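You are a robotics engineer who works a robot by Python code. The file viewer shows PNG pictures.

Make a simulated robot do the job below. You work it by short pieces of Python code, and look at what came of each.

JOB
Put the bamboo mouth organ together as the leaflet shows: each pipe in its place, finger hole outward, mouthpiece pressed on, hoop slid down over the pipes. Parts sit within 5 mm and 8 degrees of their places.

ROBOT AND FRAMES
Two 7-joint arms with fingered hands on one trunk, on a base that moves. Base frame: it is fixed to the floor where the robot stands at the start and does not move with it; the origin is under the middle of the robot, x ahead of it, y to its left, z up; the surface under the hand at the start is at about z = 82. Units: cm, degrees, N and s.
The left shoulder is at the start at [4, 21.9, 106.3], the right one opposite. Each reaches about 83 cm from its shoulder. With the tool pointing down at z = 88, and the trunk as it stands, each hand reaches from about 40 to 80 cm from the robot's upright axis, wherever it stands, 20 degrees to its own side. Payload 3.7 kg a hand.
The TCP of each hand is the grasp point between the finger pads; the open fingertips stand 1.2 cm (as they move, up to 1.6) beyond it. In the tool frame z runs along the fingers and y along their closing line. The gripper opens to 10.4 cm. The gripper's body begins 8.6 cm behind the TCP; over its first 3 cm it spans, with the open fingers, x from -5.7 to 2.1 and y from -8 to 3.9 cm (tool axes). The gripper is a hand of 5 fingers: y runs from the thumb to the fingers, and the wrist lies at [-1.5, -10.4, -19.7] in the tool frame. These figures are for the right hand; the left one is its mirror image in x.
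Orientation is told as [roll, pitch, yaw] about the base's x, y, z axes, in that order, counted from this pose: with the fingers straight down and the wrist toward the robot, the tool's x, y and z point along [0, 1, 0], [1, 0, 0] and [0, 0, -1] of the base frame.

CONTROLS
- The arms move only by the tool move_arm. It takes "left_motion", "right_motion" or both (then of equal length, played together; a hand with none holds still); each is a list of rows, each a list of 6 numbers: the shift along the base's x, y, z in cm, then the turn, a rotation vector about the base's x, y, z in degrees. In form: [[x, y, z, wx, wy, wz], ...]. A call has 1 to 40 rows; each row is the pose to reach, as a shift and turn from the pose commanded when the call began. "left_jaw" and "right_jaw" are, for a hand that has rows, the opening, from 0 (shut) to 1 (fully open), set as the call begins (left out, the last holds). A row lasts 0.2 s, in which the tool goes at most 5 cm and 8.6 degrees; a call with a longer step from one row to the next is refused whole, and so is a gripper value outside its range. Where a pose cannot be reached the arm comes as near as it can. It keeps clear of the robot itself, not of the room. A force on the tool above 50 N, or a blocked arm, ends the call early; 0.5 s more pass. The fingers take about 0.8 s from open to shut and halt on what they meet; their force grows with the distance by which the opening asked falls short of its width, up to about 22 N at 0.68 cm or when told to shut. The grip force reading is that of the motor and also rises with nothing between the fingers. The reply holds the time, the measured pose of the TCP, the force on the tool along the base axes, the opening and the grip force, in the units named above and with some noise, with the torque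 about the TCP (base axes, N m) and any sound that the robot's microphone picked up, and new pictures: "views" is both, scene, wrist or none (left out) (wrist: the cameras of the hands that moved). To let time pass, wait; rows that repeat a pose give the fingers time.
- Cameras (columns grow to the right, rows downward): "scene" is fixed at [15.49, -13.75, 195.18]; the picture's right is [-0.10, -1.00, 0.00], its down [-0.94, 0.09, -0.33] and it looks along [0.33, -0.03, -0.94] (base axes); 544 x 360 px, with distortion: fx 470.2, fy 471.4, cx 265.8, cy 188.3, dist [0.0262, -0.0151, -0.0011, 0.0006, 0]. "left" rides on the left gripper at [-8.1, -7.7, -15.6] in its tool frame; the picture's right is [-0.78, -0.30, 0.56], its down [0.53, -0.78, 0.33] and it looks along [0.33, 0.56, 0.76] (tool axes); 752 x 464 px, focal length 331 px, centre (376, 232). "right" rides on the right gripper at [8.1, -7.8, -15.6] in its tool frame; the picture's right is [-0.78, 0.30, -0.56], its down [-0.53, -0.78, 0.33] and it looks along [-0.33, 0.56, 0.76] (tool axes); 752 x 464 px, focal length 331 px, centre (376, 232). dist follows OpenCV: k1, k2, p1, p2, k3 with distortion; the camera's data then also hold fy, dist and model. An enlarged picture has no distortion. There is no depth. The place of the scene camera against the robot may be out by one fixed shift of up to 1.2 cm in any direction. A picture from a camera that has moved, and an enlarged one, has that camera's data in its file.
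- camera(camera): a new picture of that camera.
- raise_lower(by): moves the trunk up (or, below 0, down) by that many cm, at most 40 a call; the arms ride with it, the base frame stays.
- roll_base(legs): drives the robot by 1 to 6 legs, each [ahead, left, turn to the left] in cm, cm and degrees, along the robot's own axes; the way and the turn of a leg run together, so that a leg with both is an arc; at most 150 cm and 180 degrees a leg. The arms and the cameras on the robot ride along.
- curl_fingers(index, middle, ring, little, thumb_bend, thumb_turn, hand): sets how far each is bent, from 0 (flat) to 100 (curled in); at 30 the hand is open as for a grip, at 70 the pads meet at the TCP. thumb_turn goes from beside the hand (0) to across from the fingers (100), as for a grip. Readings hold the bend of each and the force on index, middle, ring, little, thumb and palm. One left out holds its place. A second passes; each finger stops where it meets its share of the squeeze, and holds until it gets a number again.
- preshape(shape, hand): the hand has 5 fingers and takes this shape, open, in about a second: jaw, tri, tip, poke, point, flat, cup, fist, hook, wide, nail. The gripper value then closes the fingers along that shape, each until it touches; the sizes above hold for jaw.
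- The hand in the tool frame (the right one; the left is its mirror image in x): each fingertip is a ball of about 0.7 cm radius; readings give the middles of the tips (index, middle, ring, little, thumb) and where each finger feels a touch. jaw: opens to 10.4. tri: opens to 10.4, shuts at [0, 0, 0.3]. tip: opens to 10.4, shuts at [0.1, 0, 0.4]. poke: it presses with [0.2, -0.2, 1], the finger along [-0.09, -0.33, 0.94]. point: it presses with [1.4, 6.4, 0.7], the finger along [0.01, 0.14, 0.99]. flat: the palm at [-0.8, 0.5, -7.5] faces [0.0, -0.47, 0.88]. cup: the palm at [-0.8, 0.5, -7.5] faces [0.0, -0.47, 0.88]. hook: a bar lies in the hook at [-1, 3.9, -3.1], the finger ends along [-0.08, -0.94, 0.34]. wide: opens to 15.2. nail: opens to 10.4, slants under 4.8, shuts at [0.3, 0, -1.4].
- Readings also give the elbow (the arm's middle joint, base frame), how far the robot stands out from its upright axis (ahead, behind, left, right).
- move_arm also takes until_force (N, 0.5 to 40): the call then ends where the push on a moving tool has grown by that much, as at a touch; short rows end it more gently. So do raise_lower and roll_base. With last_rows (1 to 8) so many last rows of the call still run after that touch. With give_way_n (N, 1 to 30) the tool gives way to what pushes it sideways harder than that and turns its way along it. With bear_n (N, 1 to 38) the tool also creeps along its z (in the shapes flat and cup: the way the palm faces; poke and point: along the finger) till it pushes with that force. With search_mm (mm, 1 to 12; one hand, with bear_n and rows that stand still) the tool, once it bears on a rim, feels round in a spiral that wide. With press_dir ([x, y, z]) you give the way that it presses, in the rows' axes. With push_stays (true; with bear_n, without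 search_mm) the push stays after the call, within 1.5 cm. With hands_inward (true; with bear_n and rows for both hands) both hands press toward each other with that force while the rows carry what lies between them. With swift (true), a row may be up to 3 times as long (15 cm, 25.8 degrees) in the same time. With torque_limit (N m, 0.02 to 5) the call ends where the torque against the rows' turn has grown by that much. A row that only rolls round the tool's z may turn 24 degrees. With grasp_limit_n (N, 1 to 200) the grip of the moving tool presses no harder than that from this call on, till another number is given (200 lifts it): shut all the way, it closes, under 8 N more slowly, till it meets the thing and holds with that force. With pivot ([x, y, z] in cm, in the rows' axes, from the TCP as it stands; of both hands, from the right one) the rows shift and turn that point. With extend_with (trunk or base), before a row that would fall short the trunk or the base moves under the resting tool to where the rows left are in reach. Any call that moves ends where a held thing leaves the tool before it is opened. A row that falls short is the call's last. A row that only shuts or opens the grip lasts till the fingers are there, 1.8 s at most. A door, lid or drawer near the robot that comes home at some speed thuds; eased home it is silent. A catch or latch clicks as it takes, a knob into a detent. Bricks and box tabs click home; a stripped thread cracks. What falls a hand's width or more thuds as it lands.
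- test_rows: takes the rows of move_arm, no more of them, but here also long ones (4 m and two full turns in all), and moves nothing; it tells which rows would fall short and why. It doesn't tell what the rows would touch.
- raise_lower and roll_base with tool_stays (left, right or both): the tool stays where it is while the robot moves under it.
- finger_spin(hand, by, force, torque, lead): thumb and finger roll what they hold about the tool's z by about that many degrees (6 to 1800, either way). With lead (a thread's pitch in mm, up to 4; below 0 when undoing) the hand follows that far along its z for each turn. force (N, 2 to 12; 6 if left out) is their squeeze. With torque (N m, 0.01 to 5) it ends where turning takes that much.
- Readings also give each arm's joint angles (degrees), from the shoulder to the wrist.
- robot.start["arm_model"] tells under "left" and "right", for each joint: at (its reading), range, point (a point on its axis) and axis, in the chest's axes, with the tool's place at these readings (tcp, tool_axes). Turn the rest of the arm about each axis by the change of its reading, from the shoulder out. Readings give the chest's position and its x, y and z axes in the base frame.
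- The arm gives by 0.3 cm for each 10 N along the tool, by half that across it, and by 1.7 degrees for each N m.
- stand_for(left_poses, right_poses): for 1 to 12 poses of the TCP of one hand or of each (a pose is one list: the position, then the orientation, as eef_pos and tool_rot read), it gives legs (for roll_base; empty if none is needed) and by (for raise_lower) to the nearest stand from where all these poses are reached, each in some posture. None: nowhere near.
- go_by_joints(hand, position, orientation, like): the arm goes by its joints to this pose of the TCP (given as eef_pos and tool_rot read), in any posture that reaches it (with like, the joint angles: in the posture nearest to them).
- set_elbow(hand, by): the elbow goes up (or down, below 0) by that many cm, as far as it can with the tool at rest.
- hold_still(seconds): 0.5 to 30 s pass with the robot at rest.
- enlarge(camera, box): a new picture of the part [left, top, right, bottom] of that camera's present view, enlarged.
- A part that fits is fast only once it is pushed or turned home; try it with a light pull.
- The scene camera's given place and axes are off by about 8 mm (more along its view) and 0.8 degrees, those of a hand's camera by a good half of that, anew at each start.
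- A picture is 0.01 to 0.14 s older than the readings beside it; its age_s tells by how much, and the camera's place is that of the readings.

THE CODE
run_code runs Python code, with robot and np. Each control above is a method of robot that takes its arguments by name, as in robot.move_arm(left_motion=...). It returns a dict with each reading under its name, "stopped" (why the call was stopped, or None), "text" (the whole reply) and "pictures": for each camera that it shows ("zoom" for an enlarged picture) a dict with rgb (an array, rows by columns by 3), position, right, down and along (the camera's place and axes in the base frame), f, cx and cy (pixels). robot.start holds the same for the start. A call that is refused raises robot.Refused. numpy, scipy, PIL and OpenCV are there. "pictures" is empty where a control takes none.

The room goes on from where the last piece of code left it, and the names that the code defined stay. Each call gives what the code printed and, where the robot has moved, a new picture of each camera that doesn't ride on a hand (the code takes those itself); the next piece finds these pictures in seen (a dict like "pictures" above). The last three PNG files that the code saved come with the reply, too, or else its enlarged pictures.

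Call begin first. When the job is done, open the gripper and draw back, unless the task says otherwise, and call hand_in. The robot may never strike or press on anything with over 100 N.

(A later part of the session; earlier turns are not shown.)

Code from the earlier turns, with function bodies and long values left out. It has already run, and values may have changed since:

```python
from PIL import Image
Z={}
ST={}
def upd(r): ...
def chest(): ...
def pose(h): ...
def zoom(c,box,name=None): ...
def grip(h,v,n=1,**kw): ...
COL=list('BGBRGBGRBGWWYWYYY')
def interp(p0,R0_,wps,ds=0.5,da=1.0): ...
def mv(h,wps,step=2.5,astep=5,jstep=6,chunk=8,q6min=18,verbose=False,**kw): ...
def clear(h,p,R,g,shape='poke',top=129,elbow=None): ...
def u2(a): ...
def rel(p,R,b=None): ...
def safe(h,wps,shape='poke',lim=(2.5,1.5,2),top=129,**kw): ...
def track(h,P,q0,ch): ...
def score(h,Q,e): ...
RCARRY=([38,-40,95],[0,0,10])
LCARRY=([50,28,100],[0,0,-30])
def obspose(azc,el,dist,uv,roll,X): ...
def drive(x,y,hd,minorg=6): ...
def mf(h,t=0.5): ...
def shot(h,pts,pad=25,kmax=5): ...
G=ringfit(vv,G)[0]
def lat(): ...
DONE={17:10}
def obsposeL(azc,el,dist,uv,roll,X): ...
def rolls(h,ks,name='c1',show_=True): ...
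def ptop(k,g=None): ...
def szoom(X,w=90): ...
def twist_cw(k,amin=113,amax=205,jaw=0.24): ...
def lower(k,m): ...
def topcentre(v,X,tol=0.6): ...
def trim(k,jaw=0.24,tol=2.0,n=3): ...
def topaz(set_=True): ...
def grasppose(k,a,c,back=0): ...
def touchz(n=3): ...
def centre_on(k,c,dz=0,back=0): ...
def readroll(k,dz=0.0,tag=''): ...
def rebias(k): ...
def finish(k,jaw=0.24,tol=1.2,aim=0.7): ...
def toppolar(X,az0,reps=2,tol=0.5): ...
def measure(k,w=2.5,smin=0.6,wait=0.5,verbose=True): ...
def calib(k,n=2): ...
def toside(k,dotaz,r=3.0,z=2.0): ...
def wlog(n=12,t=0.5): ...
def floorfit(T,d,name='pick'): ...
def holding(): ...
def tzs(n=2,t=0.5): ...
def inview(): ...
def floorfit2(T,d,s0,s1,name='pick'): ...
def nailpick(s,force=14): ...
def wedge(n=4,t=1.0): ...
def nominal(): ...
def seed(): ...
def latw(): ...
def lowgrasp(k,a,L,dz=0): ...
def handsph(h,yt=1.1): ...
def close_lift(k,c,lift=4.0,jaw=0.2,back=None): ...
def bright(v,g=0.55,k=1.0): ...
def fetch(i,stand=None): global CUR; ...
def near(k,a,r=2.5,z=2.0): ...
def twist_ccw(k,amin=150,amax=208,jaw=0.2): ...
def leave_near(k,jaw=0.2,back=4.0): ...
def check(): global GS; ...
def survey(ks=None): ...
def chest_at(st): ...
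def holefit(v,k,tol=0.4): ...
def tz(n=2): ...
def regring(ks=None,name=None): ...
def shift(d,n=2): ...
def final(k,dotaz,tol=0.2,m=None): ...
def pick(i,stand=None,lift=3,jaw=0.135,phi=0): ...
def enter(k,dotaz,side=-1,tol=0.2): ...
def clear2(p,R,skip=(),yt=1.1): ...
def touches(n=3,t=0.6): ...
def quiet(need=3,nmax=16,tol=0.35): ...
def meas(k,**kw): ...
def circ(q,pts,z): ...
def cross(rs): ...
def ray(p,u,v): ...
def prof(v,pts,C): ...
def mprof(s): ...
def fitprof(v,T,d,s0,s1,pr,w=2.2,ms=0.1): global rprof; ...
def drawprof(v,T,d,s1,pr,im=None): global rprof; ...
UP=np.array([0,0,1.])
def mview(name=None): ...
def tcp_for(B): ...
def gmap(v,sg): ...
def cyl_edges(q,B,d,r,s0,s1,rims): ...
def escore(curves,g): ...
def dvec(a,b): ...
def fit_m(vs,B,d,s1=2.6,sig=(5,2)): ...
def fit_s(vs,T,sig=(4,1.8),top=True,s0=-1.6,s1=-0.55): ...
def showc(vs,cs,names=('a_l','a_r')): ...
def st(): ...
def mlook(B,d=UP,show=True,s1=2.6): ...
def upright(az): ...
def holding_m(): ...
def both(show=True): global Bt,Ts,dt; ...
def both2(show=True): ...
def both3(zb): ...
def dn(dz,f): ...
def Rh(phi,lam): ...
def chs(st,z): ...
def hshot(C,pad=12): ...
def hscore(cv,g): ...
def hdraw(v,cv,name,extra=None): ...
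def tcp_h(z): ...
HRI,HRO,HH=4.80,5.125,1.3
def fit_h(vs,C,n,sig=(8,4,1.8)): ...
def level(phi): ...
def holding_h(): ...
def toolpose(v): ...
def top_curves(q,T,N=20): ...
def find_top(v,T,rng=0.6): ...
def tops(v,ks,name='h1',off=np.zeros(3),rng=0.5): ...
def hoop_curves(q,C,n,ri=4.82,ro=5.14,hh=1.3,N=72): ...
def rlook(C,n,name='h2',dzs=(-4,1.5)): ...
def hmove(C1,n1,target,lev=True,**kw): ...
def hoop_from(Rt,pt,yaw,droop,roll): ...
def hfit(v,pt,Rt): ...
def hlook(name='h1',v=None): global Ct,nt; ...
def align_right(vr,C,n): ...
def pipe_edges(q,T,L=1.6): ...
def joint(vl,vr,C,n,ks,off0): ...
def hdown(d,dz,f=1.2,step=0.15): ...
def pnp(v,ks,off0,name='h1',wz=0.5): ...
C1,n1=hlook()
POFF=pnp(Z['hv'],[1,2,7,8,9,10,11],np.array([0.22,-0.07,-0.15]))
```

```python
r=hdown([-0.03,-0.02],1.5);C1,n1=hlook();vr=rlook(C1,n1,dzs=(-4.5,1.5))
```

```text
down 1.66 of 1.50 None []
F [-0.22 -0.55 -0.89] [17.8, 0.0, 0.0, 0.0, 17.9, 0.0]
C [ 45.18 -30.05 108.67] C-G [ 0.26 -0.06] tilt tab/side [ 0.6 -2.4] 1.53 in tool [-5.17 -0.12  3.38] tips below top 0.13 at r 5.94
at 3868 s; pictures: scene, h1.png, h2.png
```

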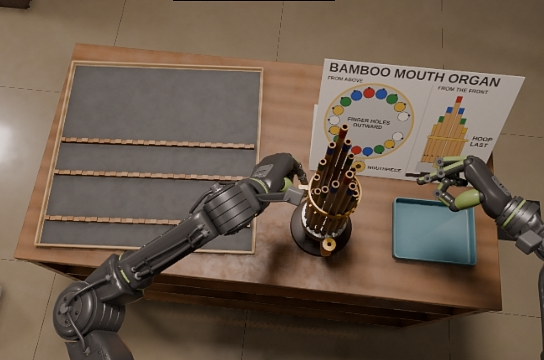

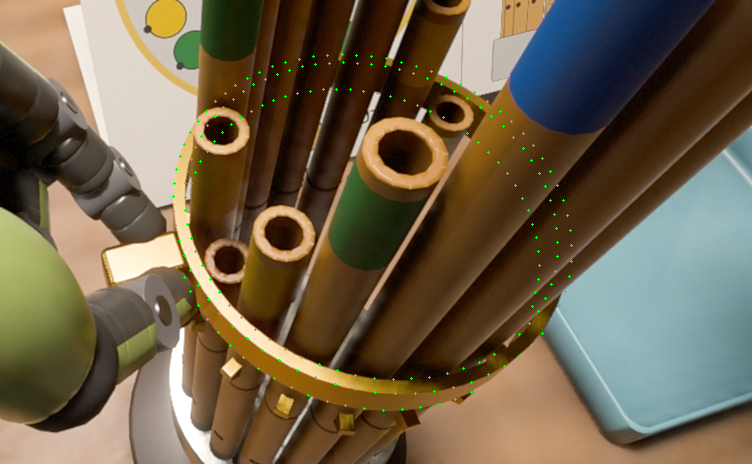

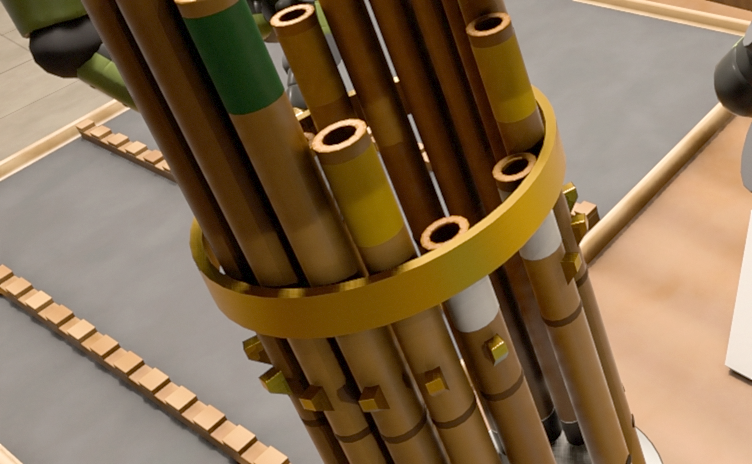

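```python
r=hdown([0,0.03],2.8,f=1.8,step=0.12);C1,n1=hlook();vr=rlook(C1,n1,dzs=(-3,1.5))
```

```text
down 2.24 of 2.80 stopped in row 25 (left hand): the force on the tool changed by as much as was asked; the commanded pose now lies on the row's line, as far along as the tool got []
F [ 0.5  -0.02  1.28] [18.0, 0.0, 0.1, 0.1, 18.0, 0.0]
C [ 45.28 -29.96 106.56] C-G [0.36 0.03] tilt tab/side [0.7 0.3] 1.53 in tool [-5.31 -0.06  3.13] tips below top 0.42 at r 5.92
at 3874 s; pictures: scene, h1.png, h2.png
```

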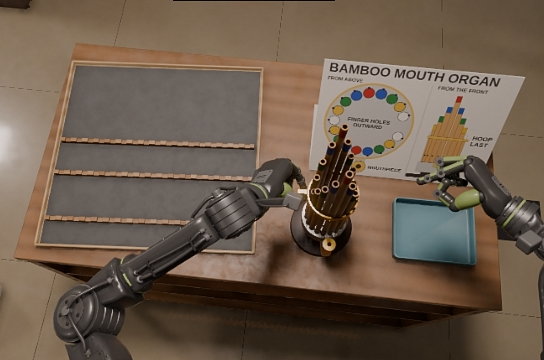

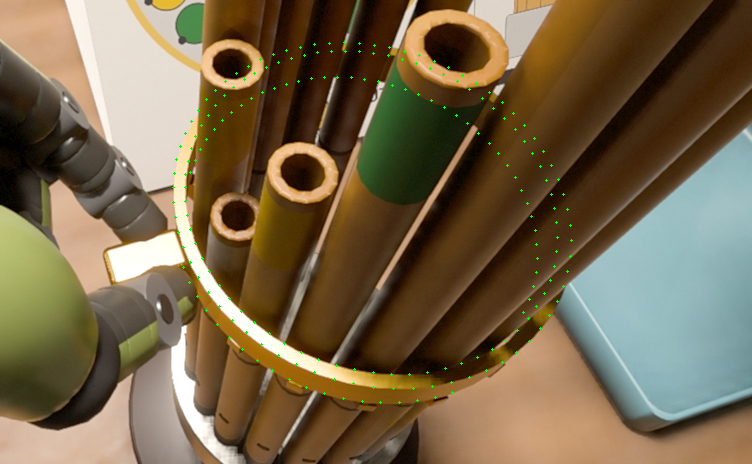

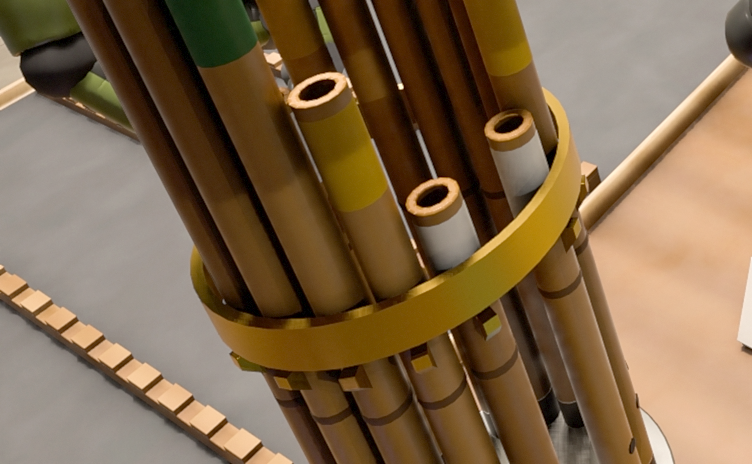

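```python
r=grip('left',0.24,n=3);st();print(mf('left'))
p,R=pose('left')
mv('left',[(p+1.5*u2(80)+[0,0,1.0],R),(p+6*u2(80)+[0,0,3],R)],step=0.8,until_force=3,chunk=20);st()
vr=rlook(np.r_[G[:2],106.4],UP,dzs=(-3,1.5))
v=shot('left',[np.r_[G[:2],z_]+6*u2(a) for a in range(0,360,45) for z_ in(103,108)],pad=10);Image.fromarray(bright(v,0.7,1.25)).save('h1.png')
```

```text
[ 46.39 -23.82 106.2 ] [[-0.09, 0.51, 0.17], None, None, None, [-0.05, -0.55, 0.22]] [0.0, 0.1, 0.0, 0.1, 0.1, 0.0] 2.72
[-0.03  0.02 -0.15]
[ 47.45 -17.94 109.27] [[-0.09, 0.51, 0.17], None, None, None, [-0.05, -0.55, 0.22]] [0.0, 0.0, 0.0, 0.0, 0.0, 0.1] 2.72
at 3880 s; pictures: scene, h2.png, h1.png
```

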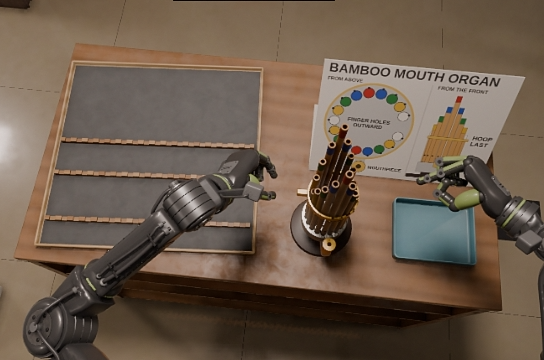

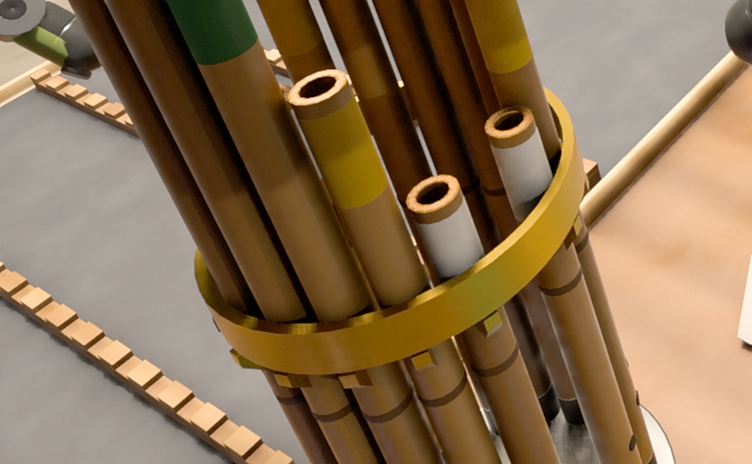

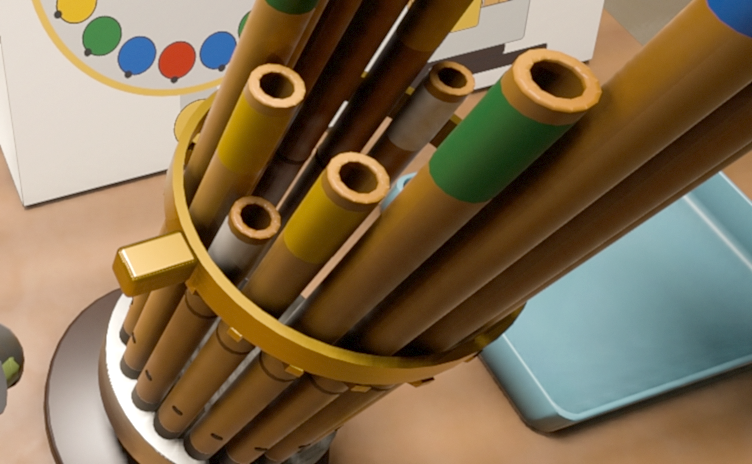

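```python
p,R=pose('left')
safe('left',[(p+[-2,8,3],R),(np.array([40,-5,113]),Rh(70,10))],'tri',step=2.5,astep=5)
survey()
z=szoom(np.r_[G[:2],112],w=170);Image.fromarray(bright(z,0.7,1.3)).save('org_s.png')
lf=zoom('scene',[315,65,445,185],'leaf')
print({k:COL[DONE[k]] for k in sorted(DONE)})
```

```text
rolls {2: (-1.9, 0.42), 3: (0.4, 0.59), 4: (0.7, 0.7), 5: (-0.8, 0.76), 6: (-0.5, 0.71), 7: (0.6, 0.71), 8: (1.9, 0.81), 10: (-0.5, 0.66), 11: (-0.1, 0.77), 12: (-0.1, 0.7), 13: (1.3, 0.66), 14: (0.8, 0.7), 15: (0.6, 0.45)}
{1: 'W', 2: 'Y', 3: 'G', 4: 'B', 5: 'R', 6: 'B', 7: 'G', 8: 'Y', 9: 'W', 10: 'Y', 11: 'G', 12: 'B', 13: 'R', 14: 'B', 15: 'G', 16: 'Y', 17: 'W'}
at 3883 s; pictures: scene, org_s.png, leaf.png
```

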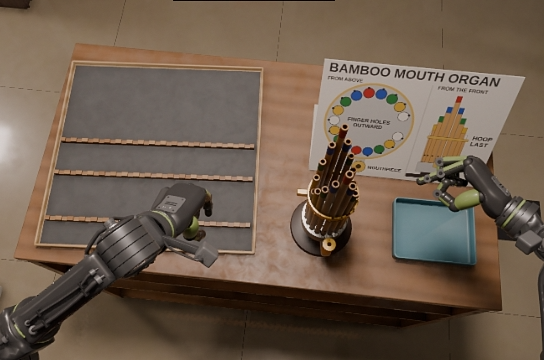

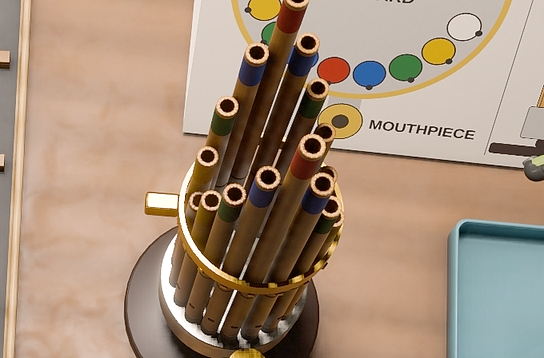

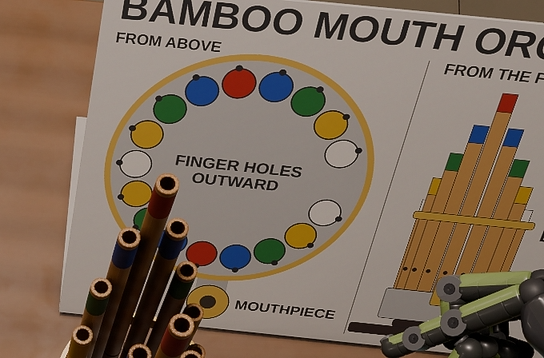

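```python
XC=np.r_[G[:2],96];c0=pose('left');ql=np.array(ST['left_joint angles']);out=[]
for azc in(86,95,105):
  for el in(15,25,35):
    for roll in(-90,-60,-30,0,30,60,90):
      for uv in((550,210),(520,120),(560,300)):
        try: W=obsposeL(azc,el,26,uv,roll,XC)
        except TypeError as e: print(e);raise
        P=interp(*c0,[W],4,8);Q,e=track('left',P,ql,chest());s=score('left',Q,e)
        if s>5:
            cl=np.min([clear('left',a,b_,G,'tri') for a,b_ in P],0);out.append((round(s),azc,el,roll,uv,np.round(cl,1)))
out.sort(key=lambda o:(o[1],-o[0]))
for azc in(86,95,105):
    for o in [o for o in out if o[1]==azc and o[5][0]>5 and o[5][1]>3][:4]: print(o)
```

```text
(38, 86, 35, -30, (550, 210), array([ 8.6, 10.3, 14.5]))
(37, 86, 35, -60, (550, 210), array([ 8.6,  5.1, 18.5]))
(36, 86, 35, -60, (520, 120), array([ 8.6,  4.5, 21.3]))
(36, 86, 35, -30, (520, 120), array([ 8.7,  6.5, 16.7]))
(41, 95, 35, 0, (520, 120), array([ 8.6, 10.7, 15.7]))
(40, 95, 35, -30, (520, 120), array([ 8.7,  6.5, 18.9]))
(39, 95, 35, 30, (520, 120), array([ 7.1, 16.2, 13.9]))
(37, 95, 35, -60, (520, 120), array([ 8.6,  4.5, 23.1]))
(35, 105, 35, -90, (560, 300), array([ 8.7,  4.5, 23.7]))
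(33, 105, 35, 30, (520, 120), array([ 7.1, 15.9, 16.5]))
(32, 105, 35, 0, (520, 120), array([ 8.6, 10.7, 18.4]))
(31, 105, 35, -30, (520, 120), array([ 8.7,  6.5, 21.3]))
at 3883 s; pictures: none, as the robot has not moved
```

```python
L0=pose('left');W=obsposeL(86,35,26,(550,210),-30,XC)
safe('left',[W],'tri',lim=(5,3,5),step=2.5,astep=5)
print(rolls('left',[7,8,9,10,11],name='c1'))
c0=pose('right');qr=np.array(ST['right_joint angles']);out=[]
for azc in(245,255,265,275):
  for el in(20,30,40):
    for roll in(-30,0,30,60):
      for uv in((200,210),(250,130),(170,300)):
        W=obspose(azc,el,26,uv,roll,np.r_[G[:2],97]);P=interp(*c0,[W],4,8);Q,e=track('right',P,qr,chest());s=score('right',Q,e)
        if s>5:
            cl=np.min([clear('right',a,b_,G) for a,b_ in P],0)
            if cl[0]>5 and cl[1]>3 and cl[2]>4: out.append((round(s),azc,el,roll,uv,np.round(cl,1)))
out.sort(key=lambda o:(-o[1],-o[0]));print(out[:8])
```

```text
k7 view off -48 c 0.35 sc 2.5 own False roll 1.8
  k8 view off -25 c 0.30 sc 2.9 own True roll 5.1
  k9 view off -0 c 0.27 sc 2.8 own True roll -2.2
  k10 view off 24 c 0.25 sc 3.0 own True roll -4.7
  k11 view off 48 c 0.22 sc 2.8 own True roll -7.9
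{7: 1.8, 8: 5.1, 9: -2.2, 10: -4.7, 11: -7.9}
[(32, 245, 40, 60, (200, 210), array([ 9.1,  8.5, 17.2])), (28, 245, 40, 60, (170, 300), array([10. ,  9.5, 14.7])), (26, 245, 30, 60, (170, 300), array([ 9.9,  6.3, 13.4])), (25, 245, 30, 60, (200, 210), array([ 8.9,  6.7, 15.7])), (25, 245, 40, 60, (250, 130), array([ 8.6,  9.5, 19.7])), (20, 245, 20, 60, (170, 300), array([ 9.5,  3.3, 11.9])), (18, 245, 30, 60, (250, 130), array([ 8. ,  6.1, 18.1])), (13, 245, 20, 60, (200, 210), array([ 8.2,  3.2, 14.1]))]
at 3886 s; pictures: scene, c1.png
```

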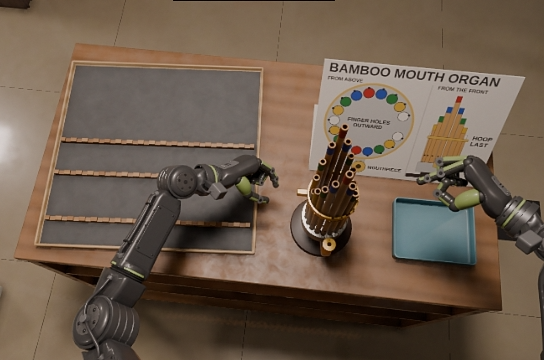

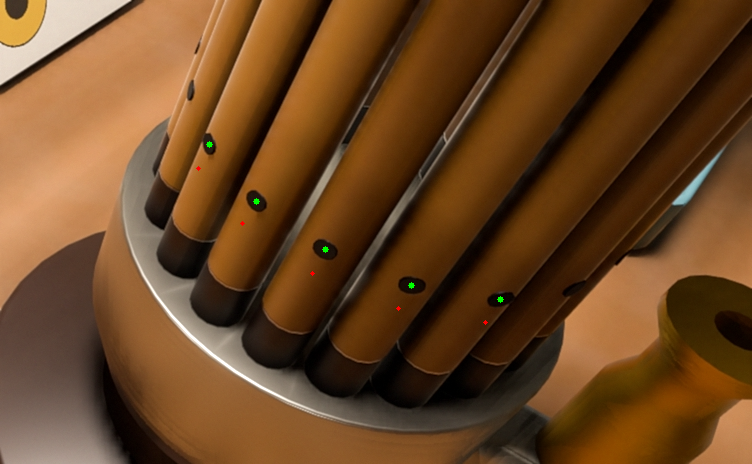

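```python
safe('left',[L0],'tri',lim=(5,3,5),step=2.5,astep=5)
RO0=pose('right');W=obspose(245,30,26,(170,300),60,np.r_[G[:2],97]);safe('right',[W],lim=(5,3,4),step=2.5,astep=5)
print(rolls('right',[15,16,17,1],name='c1'))
vr=shot('right',[np.r_[G[:2],z_]+8*u2(a) for a in range(0,360,45) for z_ in(86,108)],pad=6);Image.fromarray(bright(vr,0.7,1.25)).save('h2.png')
```

```text
k15 view off -45 c -0.01 sc 2.8 own True roll 10.4
  k16 view off -22 c -0.03 sc 2.9 own True roll 3.2
  k17 view off 2 c -0.05 sc 2.9 own True roll 0.4
  k1 view off 50 c -0.10 sc 2.9 own False roll -1.8
{15: 10.4, 16: 3.2, 17: 0.4, 1: -1.8}
at 3894 s; pictures: scene, c1.png, h2.png
```

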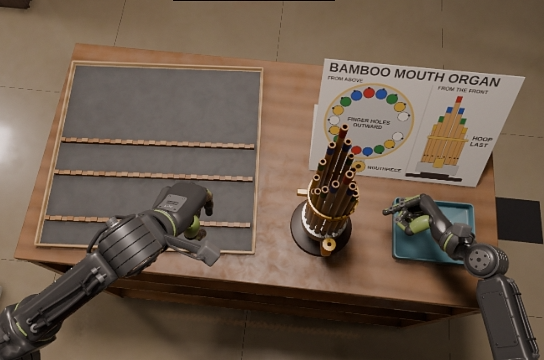

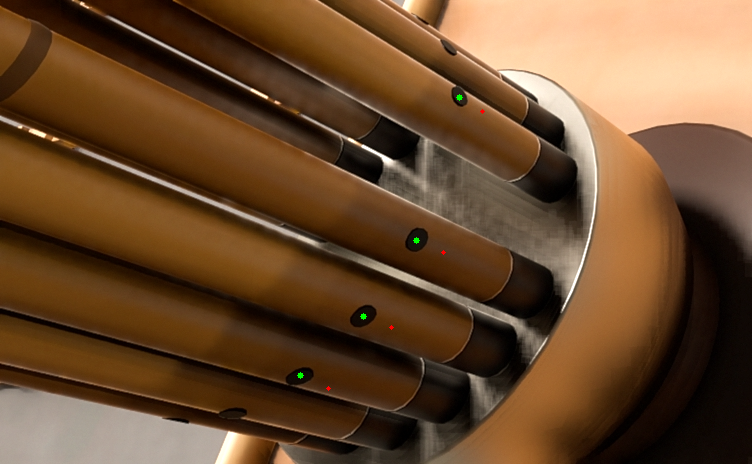

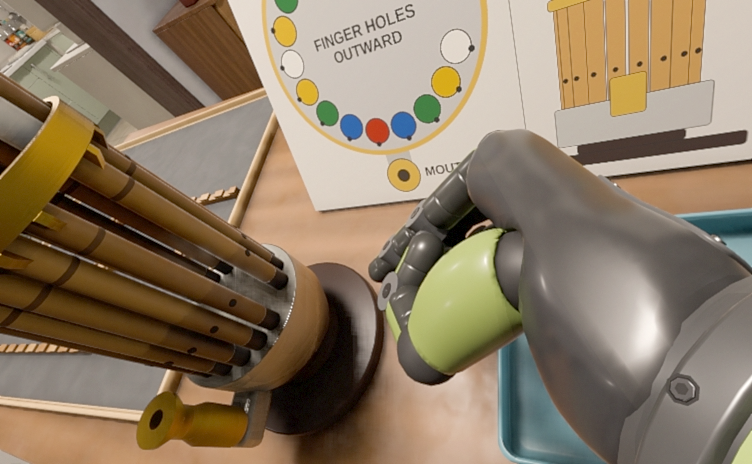

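```python
safe('right',[RO0,rel([RCARRY[0][0],RCARRY[0][1],RCARRY[0][2]+12],RCARRY[1])],lim=(5,3,4),step=3,astep=6);OBSW=None
safe('left',[rel([50,28,112],LCARRY[1])],'tri',step=3,astep=6)
r=upd(robot.raise_lower(by=-12));print(r['stopped'],ST['chest position'],pose('left')[0],pose('right')[0])
qr=np.array(ST['right_joint angles']);cz=ST['chest position'][2];out=[]
for stn in[(-15,-40,-10),(-15,-50,0),(-18,-58,10),(-12,-45,-20)]:
  c0=rel(*RCARRY,stn);ch=chs(stn,cz)
  for azc in(270,280):
    for el in(30,40):
      for roll in(0,30):
        W=obspose(azc,el,25,(200,210),roll,np.r_[G[:2],96]);Wm=obspose(240,el,30,(200,210),0,np.r_[G[:2],96]);P=interp(*c0,[Wm,W],4,8);Q,e=track('right',P,qr,ch);s=score('right',Q,e)
        cl=np.min([clear('right',a,b_,G) for a,b_ in P],0);out.append((round(s),stn,azc,el,roll,np.round(cl,1)))
out.sort(key=lambda o:-o[0])
for o in out[:10]: print(o)
```

```text
None [-15.39, -15.08, 109.12] [ 41.64 -10.49 100.09] [  2.41 -67.58  95.09]
(-1, (-15, -40, -10), 270, 30, 0, array([ 8. , 12.1,  4.8]))
(-1, (-15, -40, -10), 270, 30, 30, array([ 8.4, 10. ,  4.2]))
(-1, (-15, -40, -10), 270, 40, 0, array([ 7.5, 12.2,  5.9]))
(-1, (-15, -40, -10), 270, 40, 30, array([ 8.3, 12.2,  5.5]))
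(-1, (-15, -40, -10), 280, 30, 0, array([ 7.8, 12.1,  3.1]))
(-1, (-15, -40, -10), 280, 30, 30, array([ 8.4, 10. ,  2.2]))
(-1, (-15, -40, -10), 280, 40, 0, array([ 7.3, 12.2,  4.8]))
(-1, (-15, -40, -10), 280, 40, 30, array([ 8.3, 12.2,  3.5]))
(-1, (-15, -50, 0), 270, 30, 0, array([ 8. , 12.1,  4.8]))
(-1, (-15, -50, 0), 270, 30, 30, array([ 8.4, 10. ,  4.2]))
at 3905 s; pictures: scene
```

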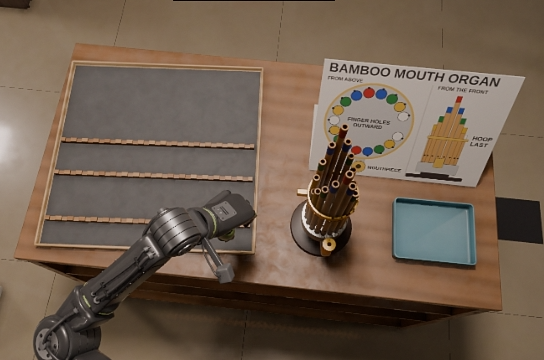

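```python
print(drive(-30,-12,-20))
upd(robot.preshape(shape='jaw',hand='left'));upd(robot.preshape(shape='jaw',hand='right'))
grip('left',1.0,n=3);grip('right',1.0,n=3)
r=upd(robot.hold_still(seconds=3));print(ST['left_eef_pos'],ST['left_opening'],ST['right_eef_pos'],ST['right_opening'])
survey()
z=szoom(np.r_[G[:2],104],w=240);Image.fromarray(bright(z,0.7,1.3)).save('org_s.png')
v=shot('left',[np.r_[G[:2],z_]+9*u2(a) for a in range(0,360,45) for z_ in(82,128)],pad=6);Image.fromarray(bright(v,0.7,1.25)).save('h1.png')
```

```text
[-29.94, -12.19, -19.5]
[26.6, -2.7, 99.97] 10.39 [-8.1, -62.76, 94.92] 10.32
rolls {2: (-1.9, 0.42), 3: (0.3, 0.57), 4: (0.8, 0.7), 5: (-0.8, 0.76), 6: (-0.5, 0.71), 7: (0.5, 0.72), 8: (2.0, 0.82), 10: (-0.5, 0.66), 11: (-0.1, 0.77), 12: (-0.1, 0.71), 13: (1.4, 0.66), 14: (0.9, 0.7), 15: (0.5, 0.45)}
at 3913 s; pictures: scene, org_s.png, h1.png
```

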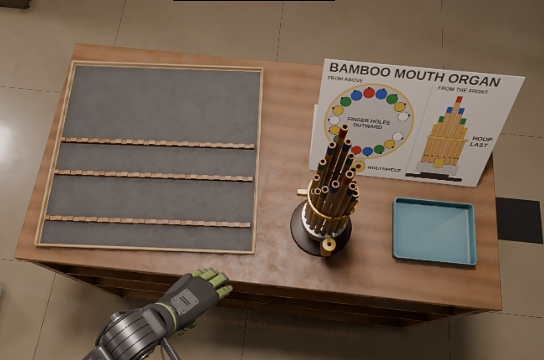

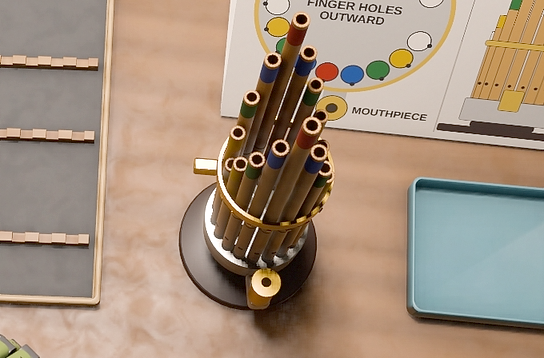

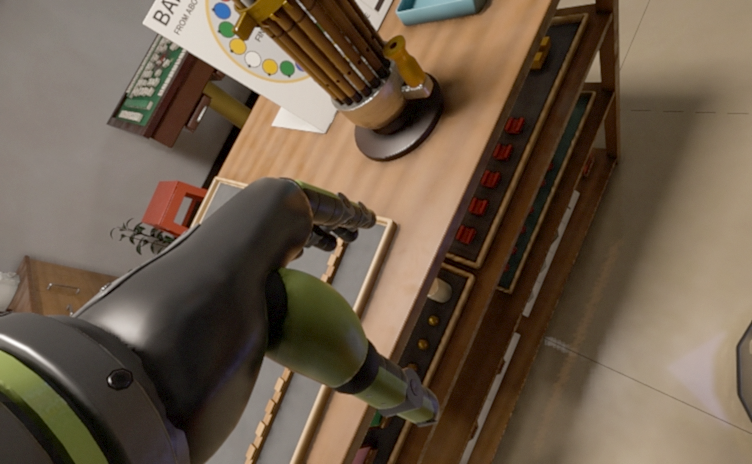

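Request:
hand_in()

```text
Handed in.
```

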